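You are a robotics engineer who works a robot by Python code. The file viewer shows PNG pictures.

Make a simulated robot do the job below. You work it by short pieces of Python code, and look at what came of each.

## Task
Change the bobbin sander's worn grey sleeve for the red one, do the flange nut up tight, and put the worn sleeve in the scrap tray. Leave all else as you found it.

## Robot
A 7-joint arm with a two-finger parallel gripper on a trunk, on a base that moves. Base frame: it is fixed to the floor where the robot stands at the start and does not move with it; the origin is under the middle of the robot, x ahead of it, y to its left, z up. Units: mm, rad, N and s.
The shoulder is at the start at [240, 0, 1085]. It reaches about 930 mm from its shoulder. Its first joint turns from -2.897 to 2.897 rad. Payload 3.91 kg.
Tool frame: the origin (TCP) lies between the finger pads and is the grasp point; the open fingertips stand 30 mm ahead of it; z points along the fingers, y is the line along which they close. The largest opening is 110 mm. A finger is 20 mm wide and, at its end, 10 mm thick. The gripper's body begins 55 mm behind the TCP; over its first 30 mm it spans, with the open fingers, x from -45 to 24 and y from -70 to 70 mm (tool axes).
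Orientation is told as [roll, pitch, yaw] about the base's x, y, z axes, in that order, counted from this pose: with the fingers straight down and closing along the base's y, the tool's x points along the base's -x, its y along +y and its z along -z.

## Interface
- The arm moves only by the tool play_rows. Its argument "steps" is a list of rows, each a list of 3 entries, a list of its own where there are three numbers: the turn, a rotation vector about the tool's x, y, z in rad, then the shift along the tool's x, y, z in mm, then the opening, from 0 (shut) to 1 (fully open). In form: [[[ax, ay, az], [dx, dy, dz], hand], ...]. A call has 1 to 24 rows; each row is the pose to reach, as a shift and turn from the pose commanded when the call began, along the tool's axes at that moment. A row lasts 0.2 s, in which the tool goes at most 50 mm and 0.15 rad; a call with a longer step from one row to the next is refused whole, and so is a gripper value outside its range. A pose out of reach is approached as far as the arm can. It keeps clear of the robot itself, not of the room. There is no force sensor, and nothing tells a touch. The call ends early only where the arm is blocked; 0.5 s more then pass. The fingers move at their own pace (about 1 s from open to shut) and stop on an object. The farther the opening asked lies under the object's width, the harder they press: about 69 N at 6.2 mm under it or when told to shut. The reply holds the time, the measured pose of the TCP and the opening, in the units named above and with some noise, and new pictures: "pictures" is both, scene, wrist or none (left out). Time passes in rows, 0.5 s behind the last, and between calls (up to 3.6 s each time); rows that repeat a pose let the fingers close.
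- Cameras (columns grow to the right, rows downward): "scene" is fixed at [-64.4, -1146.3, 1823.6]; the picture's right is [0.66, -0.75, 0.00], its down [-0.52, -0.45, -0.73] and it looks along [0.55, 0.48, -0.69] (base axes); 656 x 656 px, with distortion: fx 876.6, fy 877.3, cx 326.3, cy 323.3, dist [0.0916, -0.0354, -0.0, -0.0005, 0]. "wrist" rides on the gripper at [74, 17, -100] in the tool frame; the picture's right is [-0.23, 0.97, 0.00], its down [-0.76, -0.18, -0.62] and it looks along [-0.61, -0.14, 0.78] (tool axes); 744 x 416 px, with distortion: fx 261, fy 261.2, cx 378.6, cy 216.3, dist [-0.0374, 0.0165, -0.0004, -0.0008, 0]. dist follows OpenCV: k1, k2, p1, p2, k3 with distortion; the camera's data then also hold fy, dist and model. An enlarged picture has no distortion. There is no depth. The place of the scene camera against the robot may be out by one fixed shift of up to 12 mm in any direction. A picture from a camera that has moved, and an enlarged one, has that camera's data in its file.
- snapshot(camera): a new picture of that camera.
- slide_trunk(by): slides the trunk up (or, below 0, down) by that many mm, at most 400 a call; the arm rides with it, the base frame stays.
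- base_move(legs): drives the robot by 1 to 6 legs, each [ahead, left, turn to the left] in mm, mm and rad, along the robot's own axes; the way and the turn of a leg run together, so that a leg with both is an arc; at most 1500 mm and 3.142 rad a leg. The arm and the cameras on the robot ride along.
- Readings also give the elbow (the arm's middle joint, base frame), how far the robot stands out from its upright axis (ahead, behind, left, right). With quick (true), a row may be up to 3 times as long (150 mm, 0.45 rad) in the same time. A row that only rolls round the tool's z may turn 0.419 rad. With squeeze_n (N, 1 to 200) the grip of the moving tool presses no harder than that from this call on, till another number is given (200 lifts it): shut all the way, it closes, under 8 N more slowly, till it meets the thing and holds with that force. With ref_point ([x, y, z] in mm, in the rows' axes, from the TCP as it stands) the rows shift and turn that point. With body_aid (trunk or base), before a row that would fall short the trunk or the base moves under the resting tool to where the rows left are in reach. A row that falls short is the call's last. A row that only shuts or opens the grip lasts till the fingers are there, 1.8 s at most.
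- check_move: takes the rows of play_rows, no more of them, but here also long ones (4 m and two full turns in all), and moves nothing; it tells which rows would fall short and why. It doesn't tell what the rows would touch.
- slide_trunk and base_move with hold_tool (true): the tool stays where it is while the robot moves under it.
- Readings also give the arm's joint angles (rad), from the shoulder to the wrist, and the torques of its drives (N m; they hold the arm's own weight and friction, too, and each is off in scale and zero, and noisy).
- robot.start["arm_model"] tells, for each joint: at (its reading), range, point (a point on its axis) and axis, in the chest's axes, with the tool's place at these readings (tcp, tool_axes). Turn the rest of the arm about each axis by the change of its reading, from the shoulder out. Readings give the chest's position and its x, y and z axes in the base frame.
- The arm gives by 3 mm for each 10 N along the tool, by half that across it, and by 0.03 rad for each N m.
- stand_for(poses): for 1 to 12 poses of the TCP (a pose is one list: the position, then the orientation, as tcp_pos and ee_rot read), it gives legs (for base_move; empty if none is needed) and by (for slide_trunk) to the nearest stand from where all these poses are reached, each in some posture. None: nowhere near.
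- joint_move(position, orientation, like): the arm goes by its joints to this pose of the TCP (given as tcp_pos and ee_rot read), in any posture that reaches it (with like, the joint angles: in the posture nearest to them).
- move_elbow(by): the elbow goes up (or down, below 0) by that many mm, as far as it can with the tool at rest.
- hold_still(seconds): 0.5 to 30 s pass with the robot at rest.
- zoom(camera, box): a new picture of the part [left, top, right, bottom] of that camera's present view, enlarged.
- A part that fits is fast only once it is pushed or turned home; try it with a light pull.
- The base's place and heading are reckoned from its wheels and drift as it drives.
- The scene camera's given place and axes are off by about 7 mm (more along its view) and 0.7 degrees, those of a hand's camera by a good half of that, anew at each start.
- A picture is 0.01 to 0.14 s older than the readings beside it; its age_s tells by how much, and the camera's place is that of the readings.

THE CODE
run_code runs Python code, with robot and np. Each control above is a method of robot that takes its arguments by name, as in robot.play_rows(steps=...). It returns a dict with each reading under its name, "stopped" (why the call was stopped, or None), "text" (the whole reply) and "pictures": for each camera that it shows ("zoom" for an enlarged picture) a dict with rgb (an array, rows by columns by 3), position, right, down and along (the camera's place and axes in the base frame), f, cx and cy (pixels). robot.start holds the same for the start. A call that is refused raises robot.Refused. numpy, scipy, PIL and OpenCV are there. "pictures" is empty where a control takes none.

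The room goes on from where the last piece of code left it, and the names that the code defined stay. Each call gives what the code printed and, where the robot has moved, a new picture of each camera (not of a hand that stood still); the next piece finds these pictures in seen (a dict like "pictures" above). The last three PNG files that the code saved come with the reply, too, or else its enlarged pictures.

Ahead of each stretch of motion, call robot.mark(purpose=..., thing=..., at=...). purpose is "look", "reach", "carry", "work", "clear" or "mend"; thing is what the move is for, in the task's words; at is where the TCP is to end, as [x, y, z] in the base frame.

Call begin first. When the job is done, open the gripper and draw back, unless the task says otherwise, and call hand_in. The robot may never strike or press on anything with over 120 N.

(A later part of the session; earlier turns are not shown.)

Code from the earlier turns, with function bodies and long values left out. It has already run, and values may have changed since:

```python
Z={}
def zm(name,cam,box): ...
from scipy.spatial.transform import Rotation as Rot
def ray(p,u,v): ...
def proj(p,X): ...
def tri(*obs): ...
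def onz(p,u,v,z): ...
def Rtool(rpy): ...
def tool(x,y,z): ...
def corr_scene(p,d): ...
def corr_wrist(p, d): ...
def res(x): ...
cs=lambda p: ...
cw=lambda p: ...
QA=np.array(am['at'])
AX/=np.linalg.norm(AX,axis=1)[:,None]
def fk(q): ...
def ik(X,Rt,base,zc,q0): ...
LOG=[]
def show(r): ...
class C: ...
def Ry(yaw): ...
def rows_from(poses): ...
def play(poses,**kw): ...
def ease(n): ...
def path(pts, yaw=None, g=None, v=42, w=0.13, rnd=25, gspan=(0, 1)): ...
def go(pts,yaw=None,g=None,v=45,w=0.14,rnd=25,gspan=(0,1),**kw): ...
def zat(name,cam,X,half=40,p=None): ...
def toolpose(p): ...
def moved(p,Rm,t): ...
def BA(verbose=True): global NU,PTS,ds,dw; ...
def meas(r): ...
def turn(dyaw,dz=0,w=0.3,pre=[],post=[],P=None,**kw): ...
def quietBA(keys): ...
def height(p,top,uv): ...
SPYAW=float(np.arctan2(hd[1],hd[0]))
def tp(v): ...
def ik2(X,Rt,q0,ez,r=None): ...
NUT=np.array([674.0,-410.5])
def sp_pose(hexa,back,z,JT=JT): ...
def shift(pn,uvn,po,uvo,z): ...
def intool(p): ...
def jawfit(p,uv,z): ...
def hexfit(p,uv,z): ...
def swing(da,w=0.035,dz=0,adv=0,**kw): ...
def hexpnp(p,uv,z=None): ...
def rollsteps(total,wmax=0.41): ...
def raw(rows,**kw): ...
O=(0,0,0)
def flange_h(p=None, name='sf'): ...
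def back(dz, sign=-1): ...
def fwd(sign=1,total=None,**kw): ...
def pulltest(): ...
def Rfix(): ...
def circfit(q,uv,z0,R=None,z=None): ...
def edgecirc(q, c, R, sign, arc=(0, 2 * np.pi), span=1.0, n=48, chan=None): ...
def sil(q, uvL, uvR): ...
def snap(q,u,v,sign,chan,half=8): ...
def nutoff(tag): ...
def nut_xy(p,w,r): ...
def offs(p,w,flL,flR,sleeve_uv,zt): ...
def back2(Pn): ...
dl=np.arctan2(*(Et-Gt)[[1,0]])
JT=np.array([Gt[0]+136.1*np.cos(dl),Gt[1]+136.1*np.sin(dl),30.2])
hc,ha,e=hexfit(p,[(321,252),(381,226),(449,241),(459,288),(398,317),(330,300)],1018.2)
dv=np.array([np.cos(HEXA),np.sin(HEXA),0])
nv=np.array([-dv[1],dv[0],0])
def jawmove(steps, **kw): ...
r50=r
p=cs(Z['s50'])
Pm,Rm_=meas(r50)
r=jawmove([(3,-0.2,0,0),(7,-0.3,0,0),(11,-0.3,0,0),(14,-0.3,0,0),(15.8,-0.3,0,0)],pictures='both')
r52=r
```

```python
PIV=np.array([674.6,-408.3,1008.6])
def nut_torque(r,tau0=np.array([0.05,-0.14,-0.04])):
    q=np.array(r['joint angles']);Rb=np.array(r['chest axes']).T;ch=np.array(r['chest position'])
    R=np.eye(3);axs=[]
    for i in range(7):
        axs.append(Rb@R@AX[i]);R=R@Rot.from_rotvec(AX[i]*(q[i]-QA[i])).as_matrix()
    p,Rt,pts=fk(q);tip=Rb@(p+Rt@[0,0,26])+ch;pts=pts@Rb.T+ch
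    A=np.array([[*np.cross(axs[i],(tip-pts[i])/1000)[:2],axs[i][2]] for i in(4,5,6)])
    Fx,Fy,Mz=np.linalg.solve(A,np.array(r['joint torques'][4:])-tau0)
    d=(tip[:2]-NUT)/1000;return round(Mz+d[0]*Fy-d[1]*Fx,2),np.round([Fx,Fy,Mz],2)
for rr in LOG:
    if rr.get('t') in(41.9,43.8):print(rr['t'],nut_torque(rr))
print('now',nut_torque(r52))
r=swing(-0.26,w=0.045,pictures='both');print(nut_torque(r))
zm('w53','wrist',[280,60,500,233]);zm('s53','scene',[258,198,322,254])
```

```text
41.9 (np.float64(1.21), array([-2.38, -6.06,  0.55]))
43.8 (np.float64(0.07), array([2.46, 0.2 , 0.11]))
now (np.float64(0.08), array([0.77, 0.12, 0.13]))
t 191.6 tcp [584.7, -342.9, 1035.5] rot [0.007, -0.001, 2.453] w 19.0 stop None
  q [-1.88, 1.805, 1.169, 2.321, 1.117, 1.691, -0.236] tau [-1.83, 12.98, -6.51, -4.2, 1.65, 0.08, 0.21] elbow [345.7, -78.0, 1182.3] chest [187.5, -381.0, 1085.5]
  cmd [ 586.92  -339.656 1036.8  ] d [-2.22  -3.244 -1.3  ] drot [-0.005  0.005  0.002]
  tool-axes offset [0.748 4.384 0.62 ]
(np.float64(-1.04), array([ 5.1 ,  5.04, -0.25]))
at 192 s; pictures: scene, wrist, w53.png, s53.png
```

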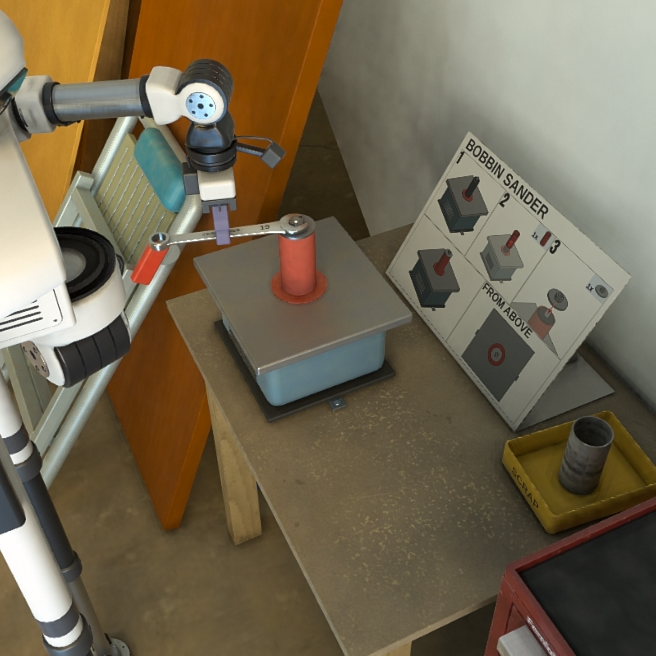

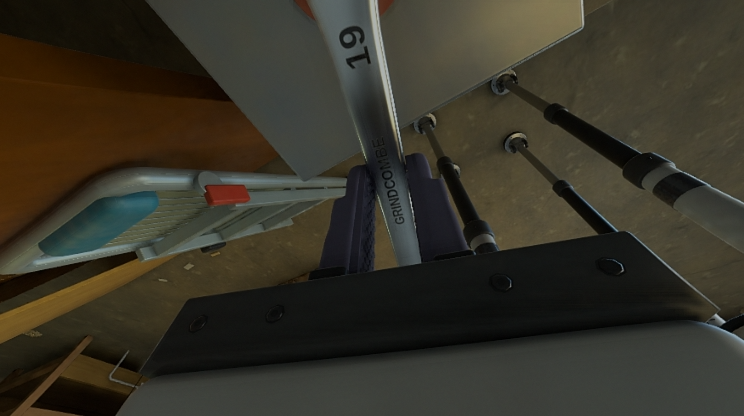

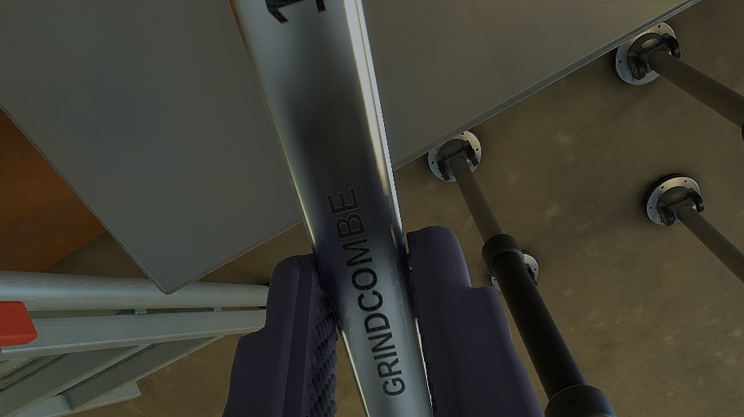

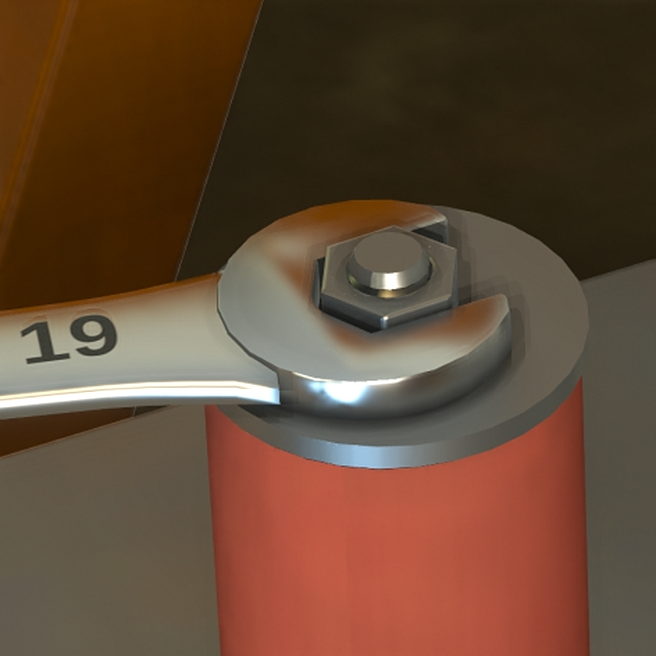

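```python
print(hexfit(cs(Z['s53']),[(327,246),(394,225),(455,249),(450,296),(383,319),(321,294)],1018.2))
r=swing(-0.21,w=0.045,pictures='none');tq=nut_torque(r);print(tq)
zm('s54a','scene',[258,198,322,254])
for i in range(3):
    if abs(tq[0])>2.3 or r['stopped']:break
    r=swing(-0.09,w=0.03,pictures='none');tq=nut_torque(r);print(tq)
zm('w54','wrist',[280,60,500,233]);zm('s54','scene',[258,198,322,254])
```

```text
(array([ 673.598, -410.365]), np.float64(-21.208202158279505), np.float64(0.2839051341423908))
t 193.3 tcp [595.1, -332.3, 1035.8] rot [0.034, -0.004, 2.26] w 20.7 stop None
  q [-1.871, 1.791, 1.19, 2.265, 1.117, 1.716, 0.005] tau [-5.23, 15.45, -8.54, -12.83, 8.04, 0.51, 0.92] elbow [348.7, -79.9, 1176.1] chest [187.7, -382.2, 1084.9]
  cmd [ 603.156 -322.886 1036.8  ] d [-8.056 -9.414 -1.   ] drot [-0.018  0.029  0.019]
  tool-axes offset [ 2.814 12.503  0.634]
(np.float64(-4.9), array([25.66, 24.77, -0.96]))
at 193 s; pictures: scene, wrist, s54a.png, w54.png, s54.png
```

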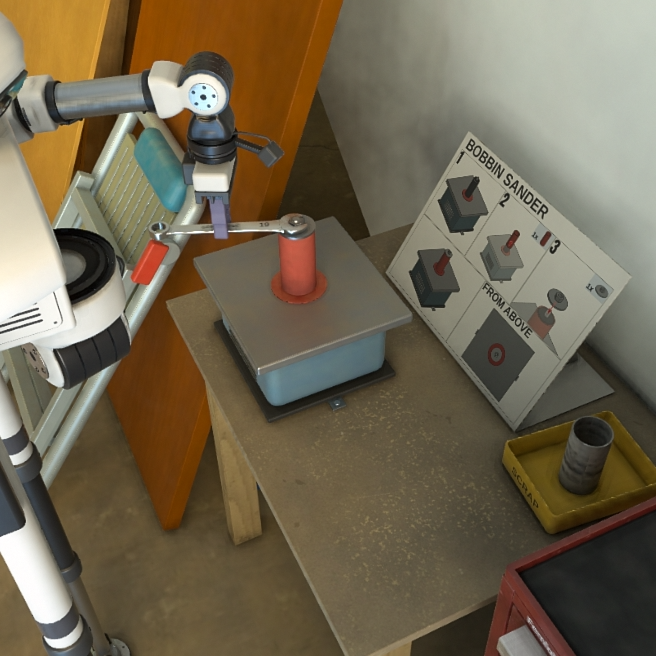

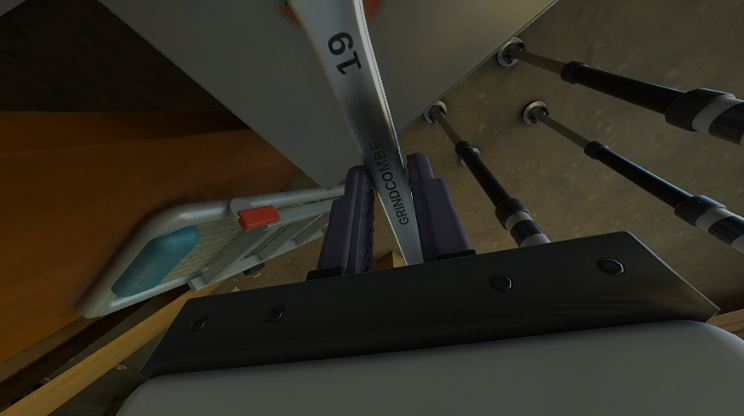

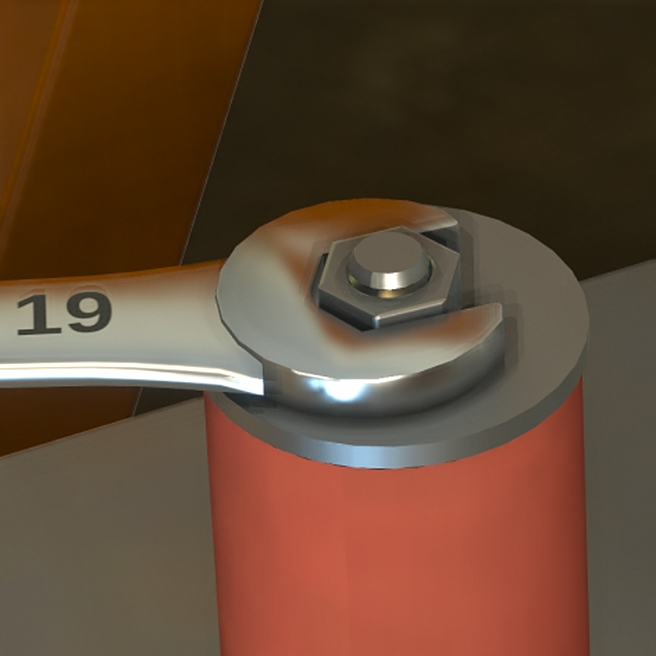

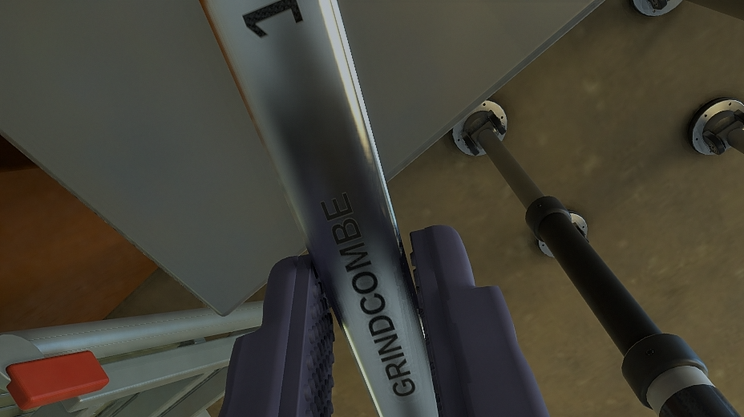

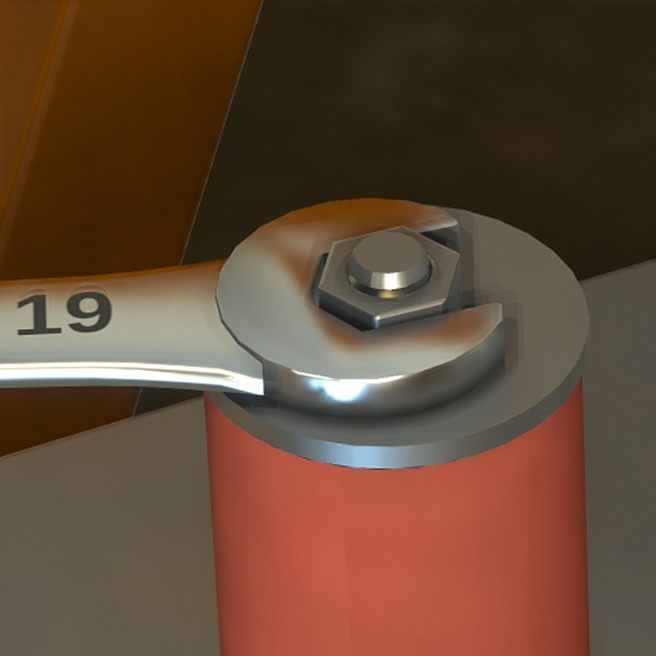

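```python
print(hexfit(cs(Z['s54']),[(330,243),(401,226),(459,254),(446,301),(377,320),(319,289)],1018.2))
r=swing(0.18,w=0.045,pictures='both');print(nut_torque(r));r55=r
zm('w55','wrist',[280,60,500,233]);zm('s55','scene',[258,198,322,254])
```

```text
(array([ 673.513, -410.509]), np.float64(-26.874081197761996), np.float64(0.47115421459087337))
t 194.6 tcp [589.1, -339.4, 1037.7] rot [0.002, -0.008, 2.41] w 19.1 stop None
  q [-1.888, 1.827, 1.176, 2.307, 1.114, 1.681, -0.169] tau [-1.03, 12.65, -6.25, -2.89, 0.22, -0.13, -0.29] elbow [341.4, -78.6, 1188.7] chest [188.0, -380.0, 1083.7]
  cmd [ 589.018 -337.057 1036.8  ] d [ 0.082 -2.343  0.9  ] drot [ 0.004  0.007 -0.011]
  tool-axes offset [ 1.094  1.511 -0.827]
(np.float64(0.18), array([0.46, 0.42, 0.25]))
at 195 s; pictures: scene, wrist, w55.png, s55.png
```

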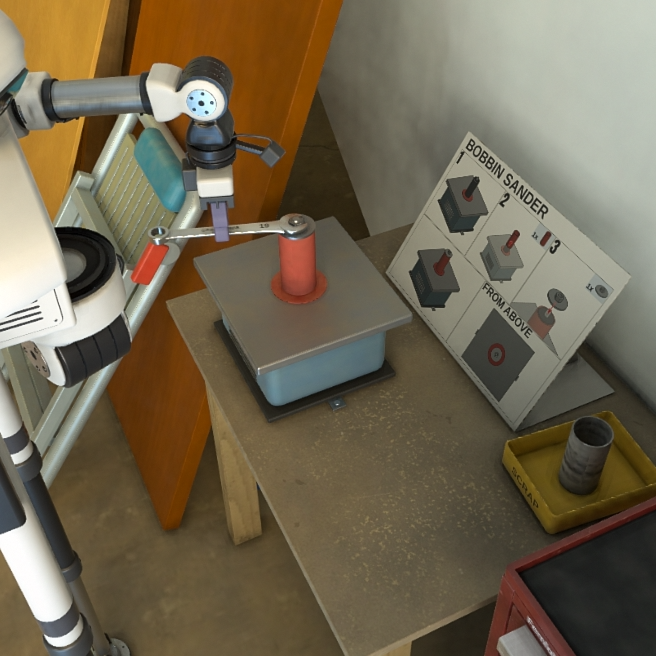

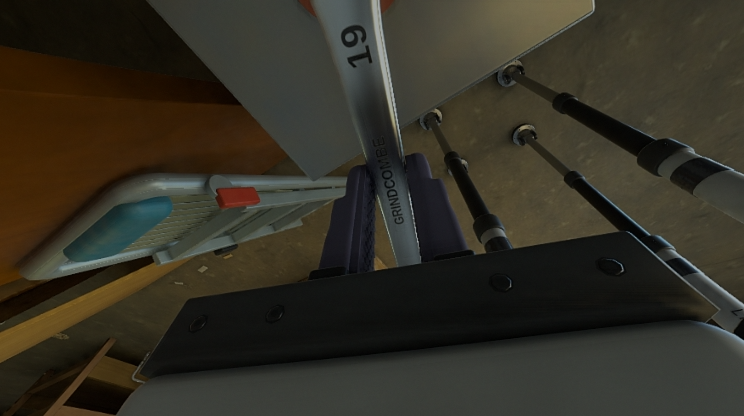

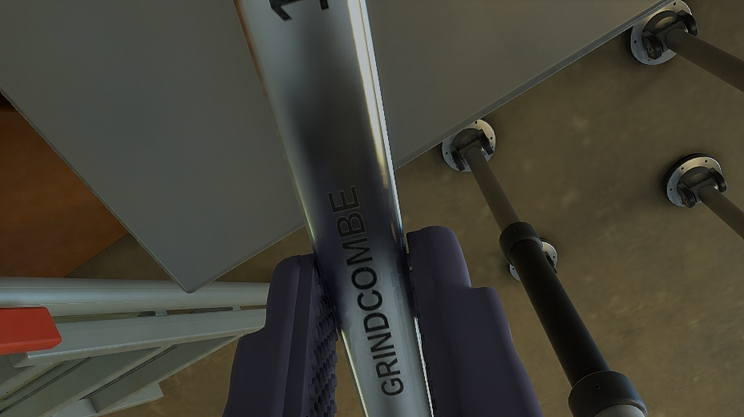

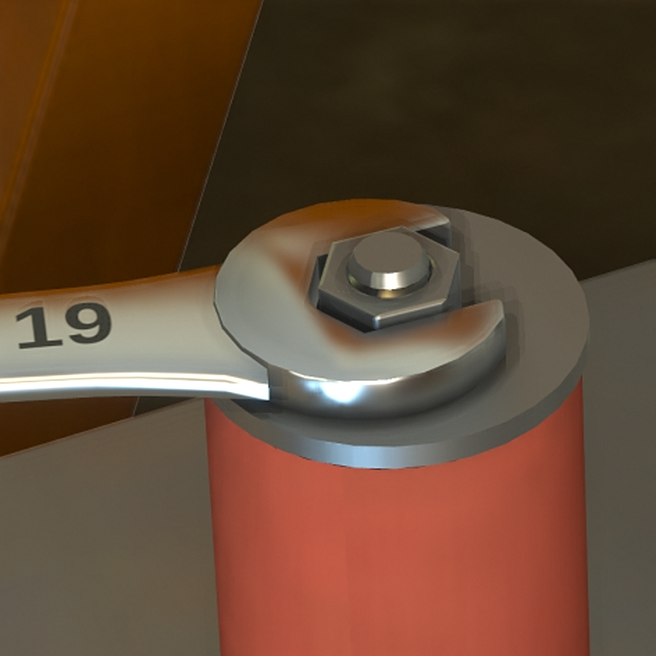

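```python
HEXA=np.radians(-26.8);dv=np.array([np.cos(HEXA),np.sin(HEXA),0]);nv=np.array([-dv[1],dv[0],0])
hd0=np.array([np.cos(SPYAW),np.sin(SPYAW)]);HOME=np.r_[np.array([386.0,-796.9])+93.5*hd0+[1.6,1.9],770.3];YH=SPYAW+np.pi+dl;print(HOME,YH)
robot.mark(purpose='carry',thing='spanner',at=[float(a) for a in HOME-[1.6,1.9,0]])
r=jawmove([(-2,-0.9,0.4,0.004),(-7,-1.0,0.6,0.006),(-14,-1.0,0.8,0.006),(-21,-1.0,1.5,0.006),(-27,-1.0,6,0.006),(-30,-1.0,18,0.006)],pictures='both')
zm('w56','wrist',[280,60,500,233]);zm('s56','scene',[258,192,322,254])
```

```text
[ 475.784 -826.079  770.3  ] 2.7977128034642917
t 196.3 tcp [559.2, -327.3, 1056.2] rot [-0.003, -0.004, 2.428] w 18.9 stop None
  q [-1.981, 1.826, 1.084, 2.351, 1.045, 1.721, -0.164] tau [-0.28, 11.7, -6.09, -3.09, 0.04, -0.18, 0.02] elbow [308.5, -75.8, 1189.7] chest [187.8, -380.1, 1083.7]
  cmd [ 561.364 -324.92  1054.8  ] d [-2.164 -2.38   1.4  ] drot [0.005 0.001 0.001]
at 196 s; pictures: scene, wrist, w56.png, s56.png
```

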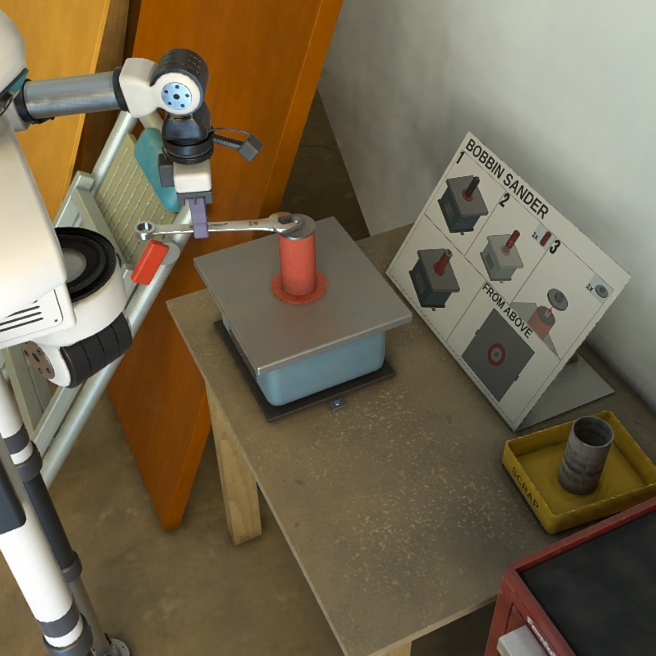

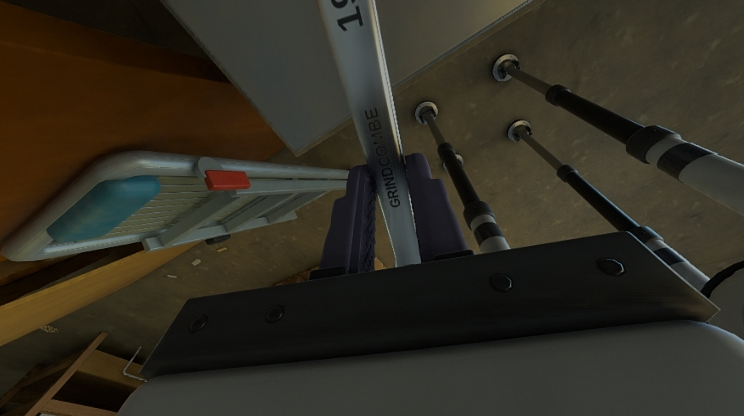

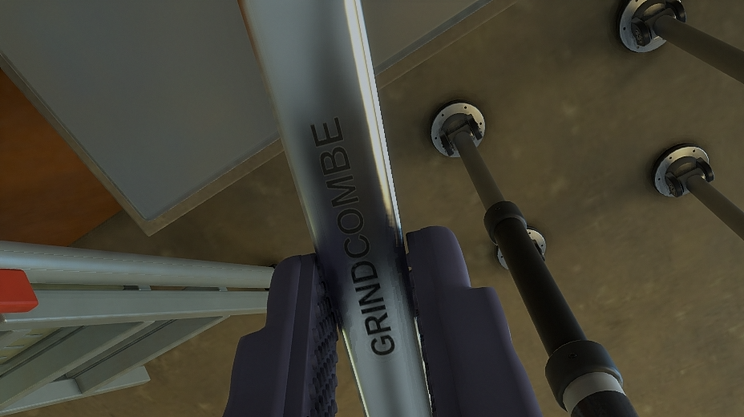

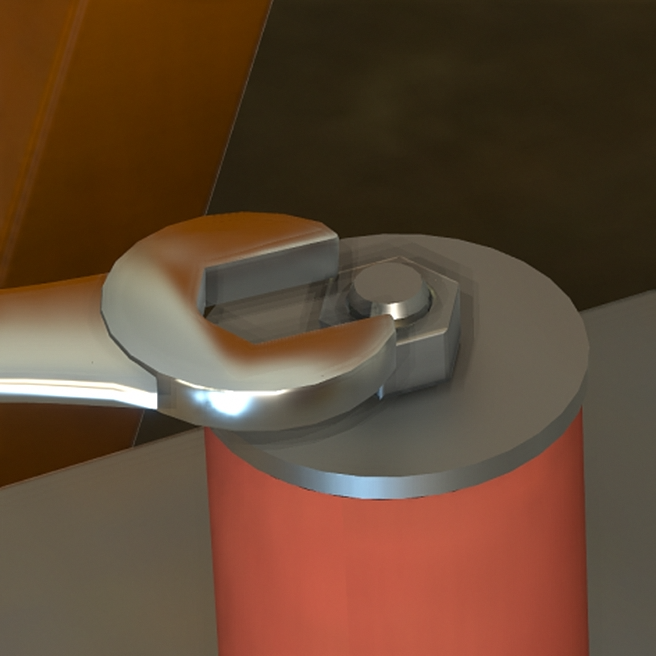

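```python
zm('w57','wrist',[280,60,500,233]);zm('s57','scene',[125,170,325,280])
d=np.abs(Z['w57']['rgb'].astype(float)-Z['w56']['rgb']).mean();print('diff',d)
pt=intool(Z['w57'])
for z in(21,22,23,24):
    Gt=onz(pt,381,344,z);Et=onz(pt,326,131,z);print(z,Gt,Et,np.linalg.norm(Gt-Et))
r56=LOG[-1];Pm,Rm_=meas(r56);Pm=Pm.mean(0);Rw=Rtool(Rm_.mean(0));print(Pm)
for z in(1024,1028,1032):
    seat,ja,g1,g2=jawfit(cs(Z['s56']),[(338,237),(203,269),(252,344),(393,315)],z);print(z,ja,Rw.T@(np.r_[seat,z]-Pm))
```

```text
diff 3.1824551111798733
21 [-12.226  -0.028  21.   ] [37.517 -0.581 21.   ] 49.7459435008317
22 [-12.936  -0.12   22.   ] [37.228 -0.678 22.   ] 50.167864870010135
23 [-13.647  -0.213  23.   ] [36.94  -0.776 23.   ] 50.5897862391886
24 [-14.357  -0.305  24.   ] [36.651 -0.873 24.   ] 51.01170760836706
[ 559.282 -327.935 1055.988]
1024 -29.159216544776026 [123.024  -8.541  31.462]
1028 -29.15921654477593 [122.693  -3.302  27.451]
1032 -29.159216544776026 [122.362   1.937  23.441]
at 196 s; pictures: w57.png, s57.png
```

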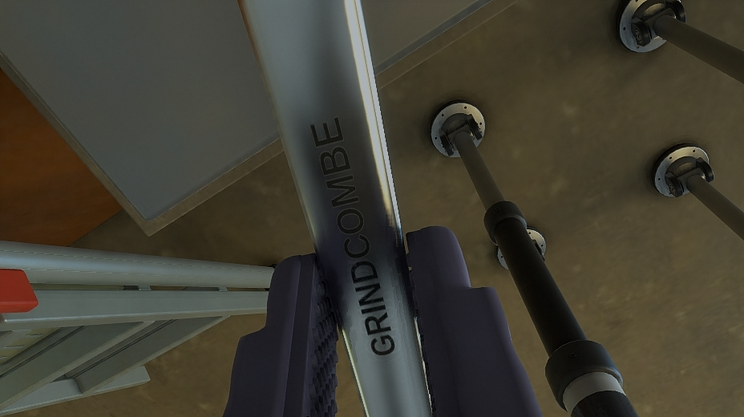

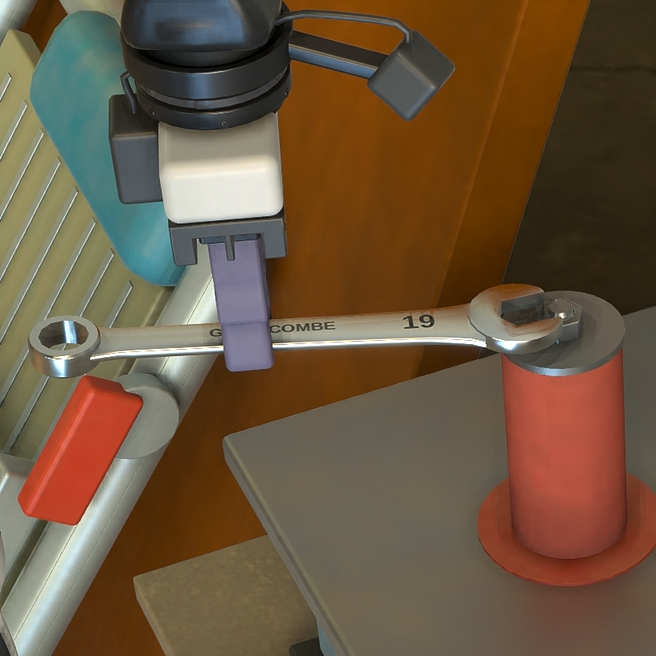

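```python
HOME=np.r_[np.array([386.0,-796.9])+79.5*hd0+[1.6,1.9],770.5];YH=SPYAW+np.pi-np.radians(0.6)
robot.mark(purpose='carry',thing='spanner',at=[float(a) for a in HOME-[1.6,1.9,0]])
r=go([[566,-335,1082],[570,-560,1060]],2.68,v=34,rnd=18,pictures='both')
zm('w58','wrist',[280,60,500,233])
```

```text
t 198.7 tcp [571.6, -562.1, 1061.5] rot [-0.003, 0.0, 2.678] w 18.9 stop None
  q [-1.204, 1.929, 1.162, 2.264, 1.04, 1.637, -1.093] tau [-1.18, 11.5, -7.11, -2.55, 0.18, -0.27, -0.06] elbow [538.1, -205.6, 1224.9] chest [188.9, -380.1, 1085.4]
  cmd [ 570. -560. 1060.] d [ 1.6 -2.1  1.5] drot [ 0.003 -0.001 -0.002]
at 199 s; pictures: scene, wrist, w58.png
```

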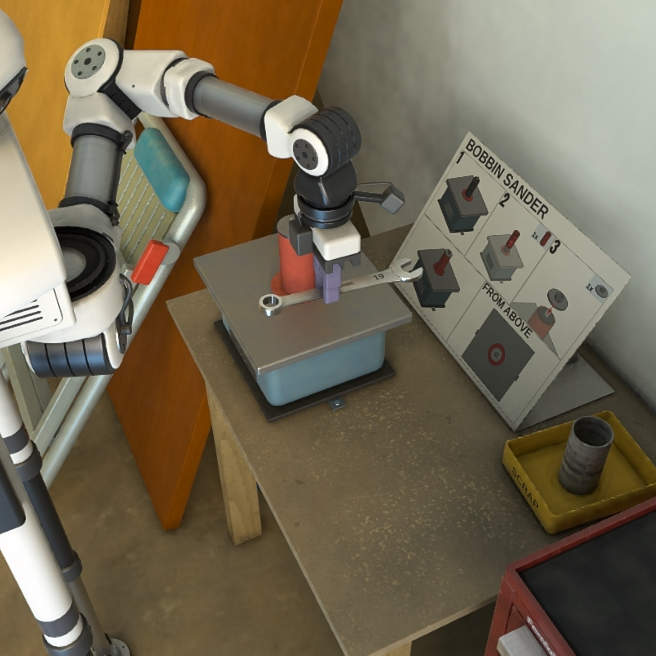

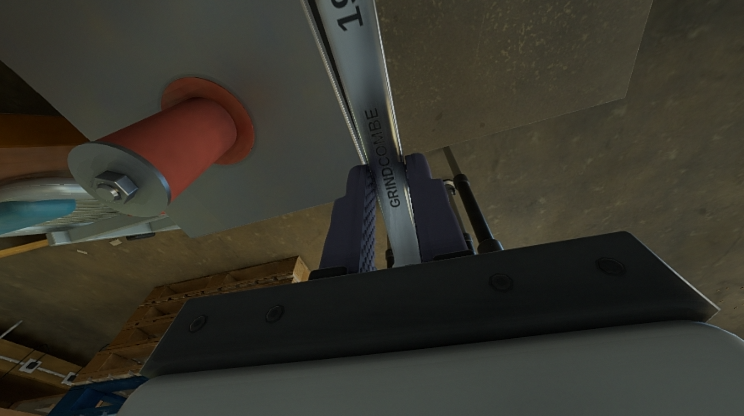

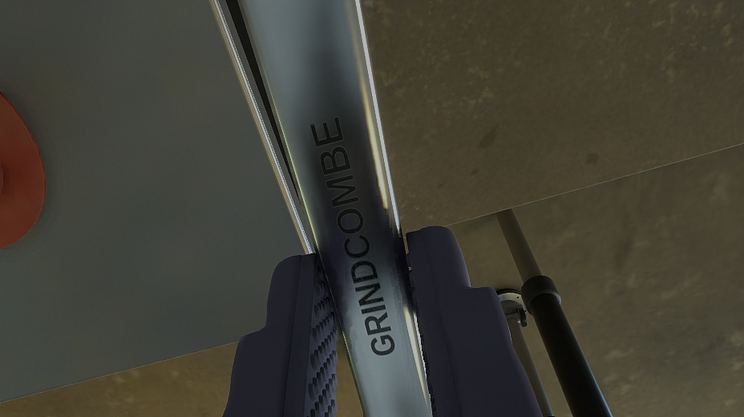

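```python
ps,y=path([[505,-735,985],[HOME[0],HOME[1],870],[HOME[0],HOME[1],790]],YH,v=38,rnd=45)
ps+=[(np.r_[HOME[:2],z],ps[-1][1],0.0) for z in(780,774,770.3)]
print(len(ps))
r=play(ps,pictures='both');C.yaw=y;r59=r;print(meas(r))
zm('w59','wrist',[280,60,500,233]);zm('s59','scene',[345,485,525,656])
```

```text
18
t 202.5 tcp [460.6, -823.6, 771.0] rot [-0.001, 0.01, 2.793] w 18.9 stop None
  q [-0.199, 1.637, 1.909, 1.979, 1.655, 1.236, -1.84] tau [-0.2, 14.3, -6.96, 1.65, -0.21, -0.43, -0.02] elbow [621.4, -527.4, 1099.0] chest [188.9, -379.8, 1085.4]
  cmd [ 462.58  -821.425  770.3  ] d [-1.98  -2.175  0.7  ] drot [-0.002 -0.01   0.001]
(array([[ 460.6  , -823.6  ,  771.   ],
       [ 460.524, -823.527,  771.315],
       [ 460.085, -824.54 ,  773.02 ]]), array([[-0.001,  0.01 ,  2.793],
       [ 0.001,  0.009,  2.791],
       [-0.   ,  0.009,  2.792]]))
at 203 s; pictures: scene, wrist, w59.png, s59.png
```

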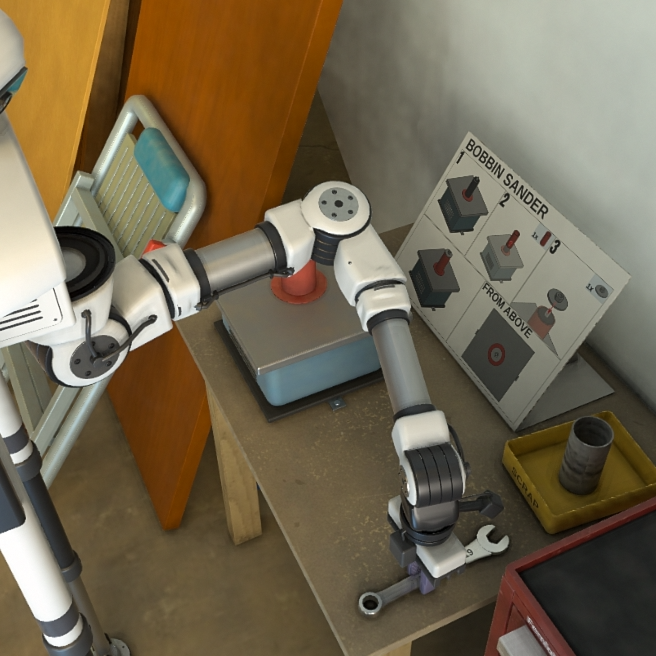

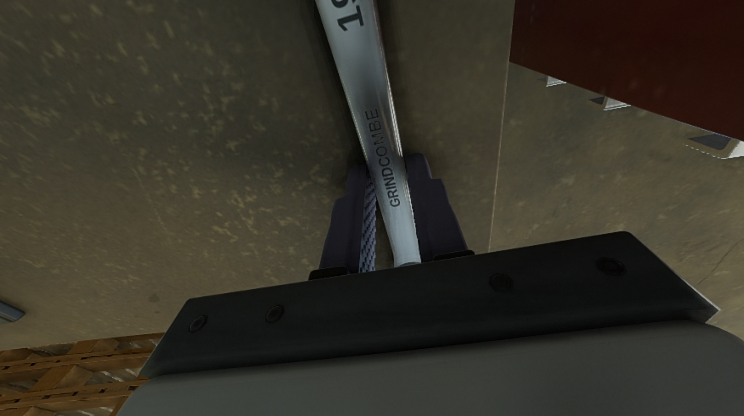

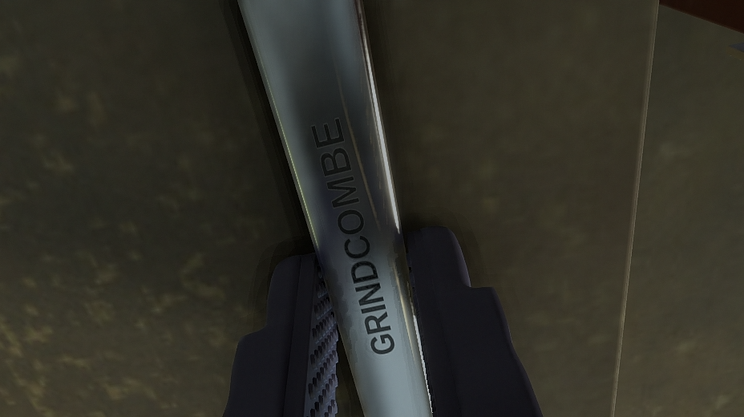

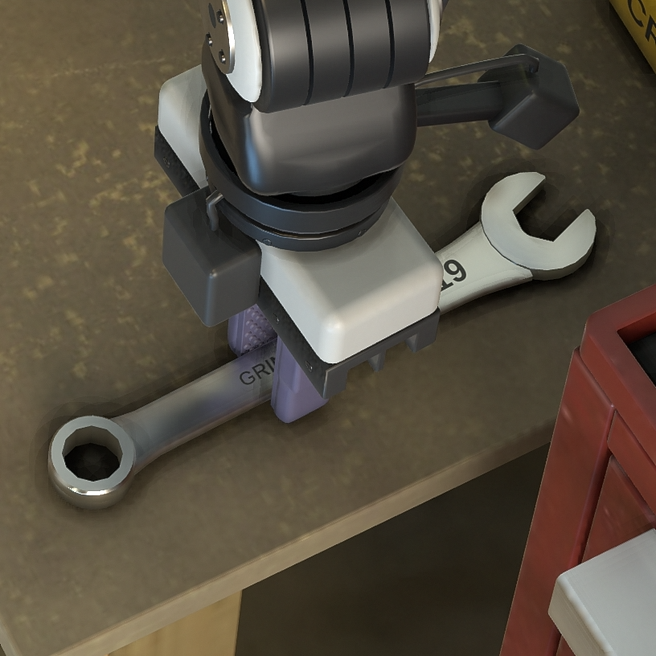

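```python
robot.mark(purpose='clear',thing='spanner',at=[440,-800,1060])
r=raw([(0,O,0.35)],pictures='none')
r=go([[C.P[0],C.P[1],900],[440,-800,1060]],g=1.0,v=45,rnd=50,gspan=(0.15,0.8),pictures='both')
zm('f1','scene',[240,195,355,310]);zm('f2','scene',[262,195,332,265]);zm('f3','scene',[345,390,656,656])
print(flange_h(Z['f2']))
```

```text
t 203.3 tcp [460.5, -823.6, 769.7] rot [0.002, -0.001, 2.794] w 39.1 stop None
  q [-0.201, 1.632, 1.911, 1.972, 1.649, 1.234, -1.831] tau [-0.13, 15.32, -6.16, 1.37, -0.04, -0.13, -0.06] elbow [629.8, -522.6, 1096.5] chest [188.8, -379.8, 1085.3]
  cmd [ 462.58  -821.425  770.3  ] 2.792 d [-1.632 -2.    -0.842] drot [-0.002  0.002  0.002]
t 205.5 tcp [440.9, -802.5, 1061.5] rot [0.005, 0.0, 2.79] w 109.7 stop None
  q [-0.312, 1.932, 1.304, 1.986, 1.133, 1.648, -1.796] tau [-0.35, 13.67, -6.96, -2.25, 0.03, -0.13, 0.01] elbow [609.1, -482.7, 1223.8] chest [189.7, -381.4, 1085.6]
  cmd [ 440. -800. 1060.] d [ 0.9 -2.5  1.5] drot [-0.005  0.002 -0.002]
(np.float64(1004.8), np.float64(1008.8))
at 206 s; pictures: scene, wrist, f1.png, f2.png, f3.png
```

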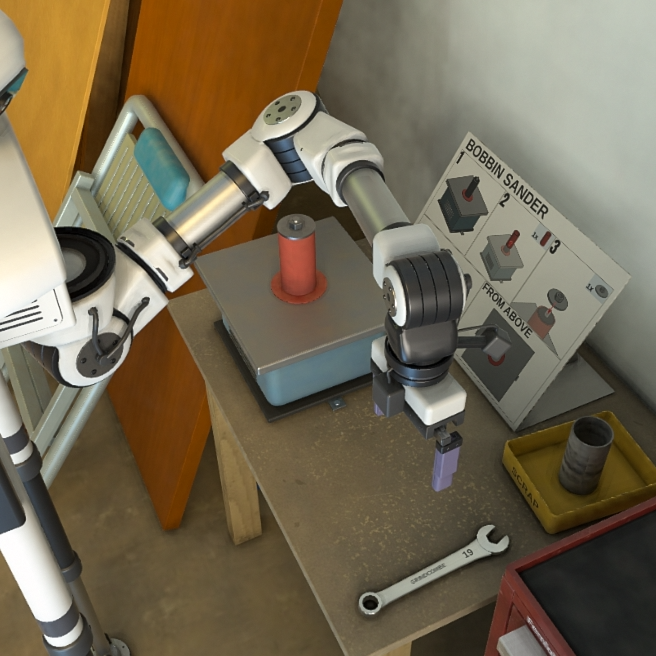

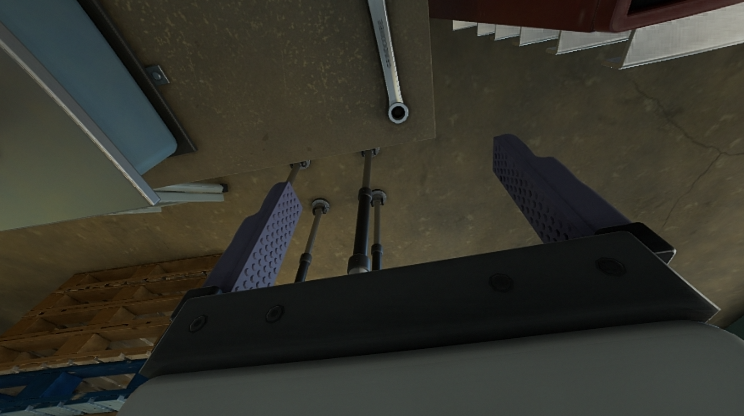

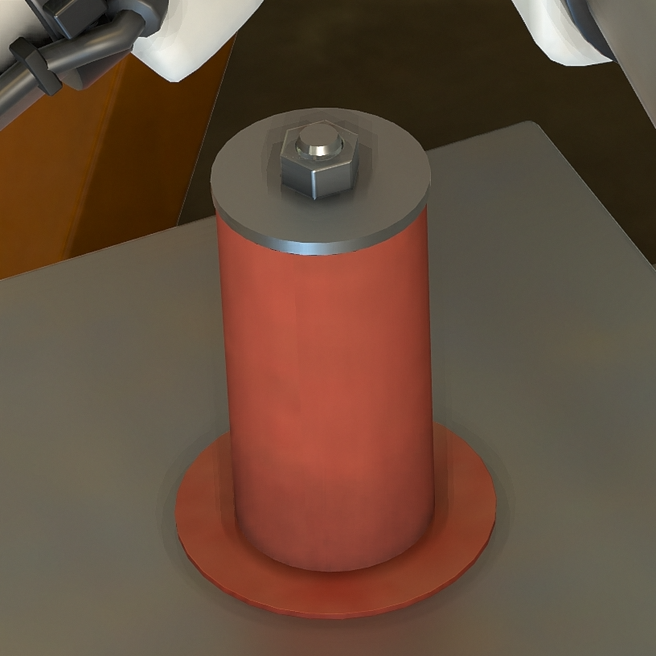

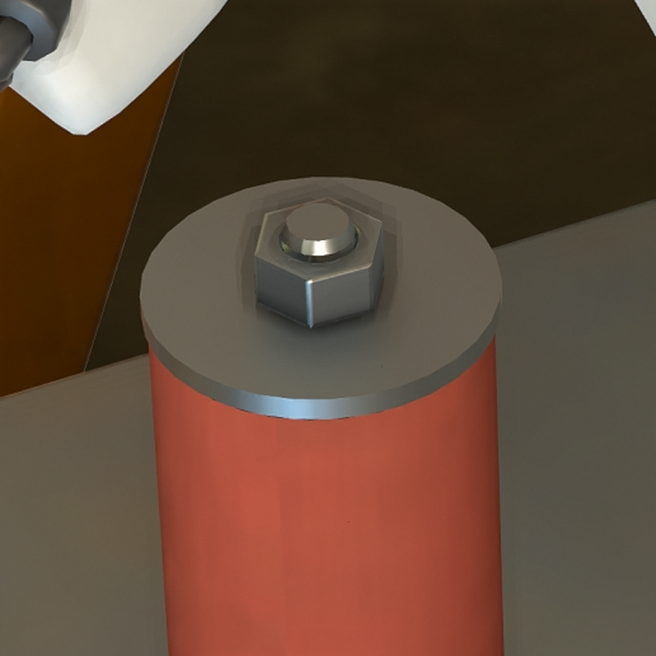

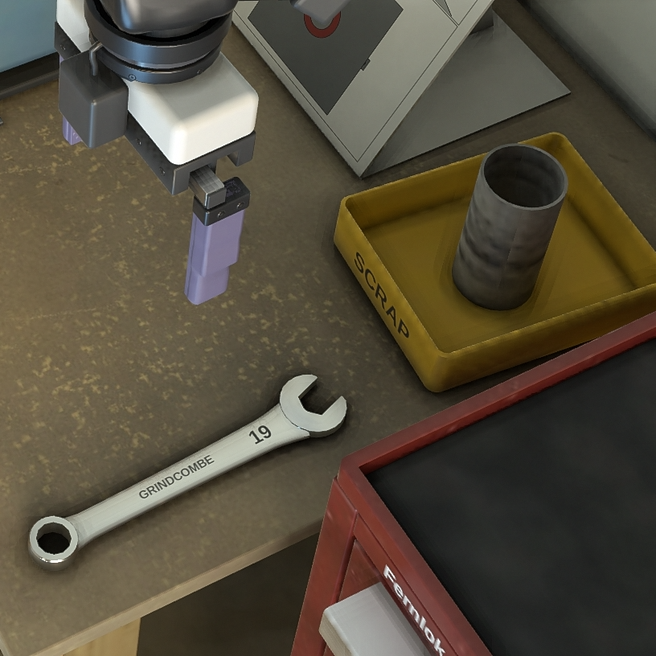

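```python
print('hex now',hexfit(cs(Z['f2']),[(266,213),(331,198),(383,223),(372,266),(309,283),(255,254)],1018.2),'found at -22.2, stop at -26.9')
```

```text
hex now (array([ 673.679, -410.674]), np.float64(-27.133578766686085), np.float64(0.5130068264645073)) found at -22.2, stop at -26.9
at 206 s; pictures: none, as the robot has not moved
```

Request:
hand_in()

```text
Handed in.
```

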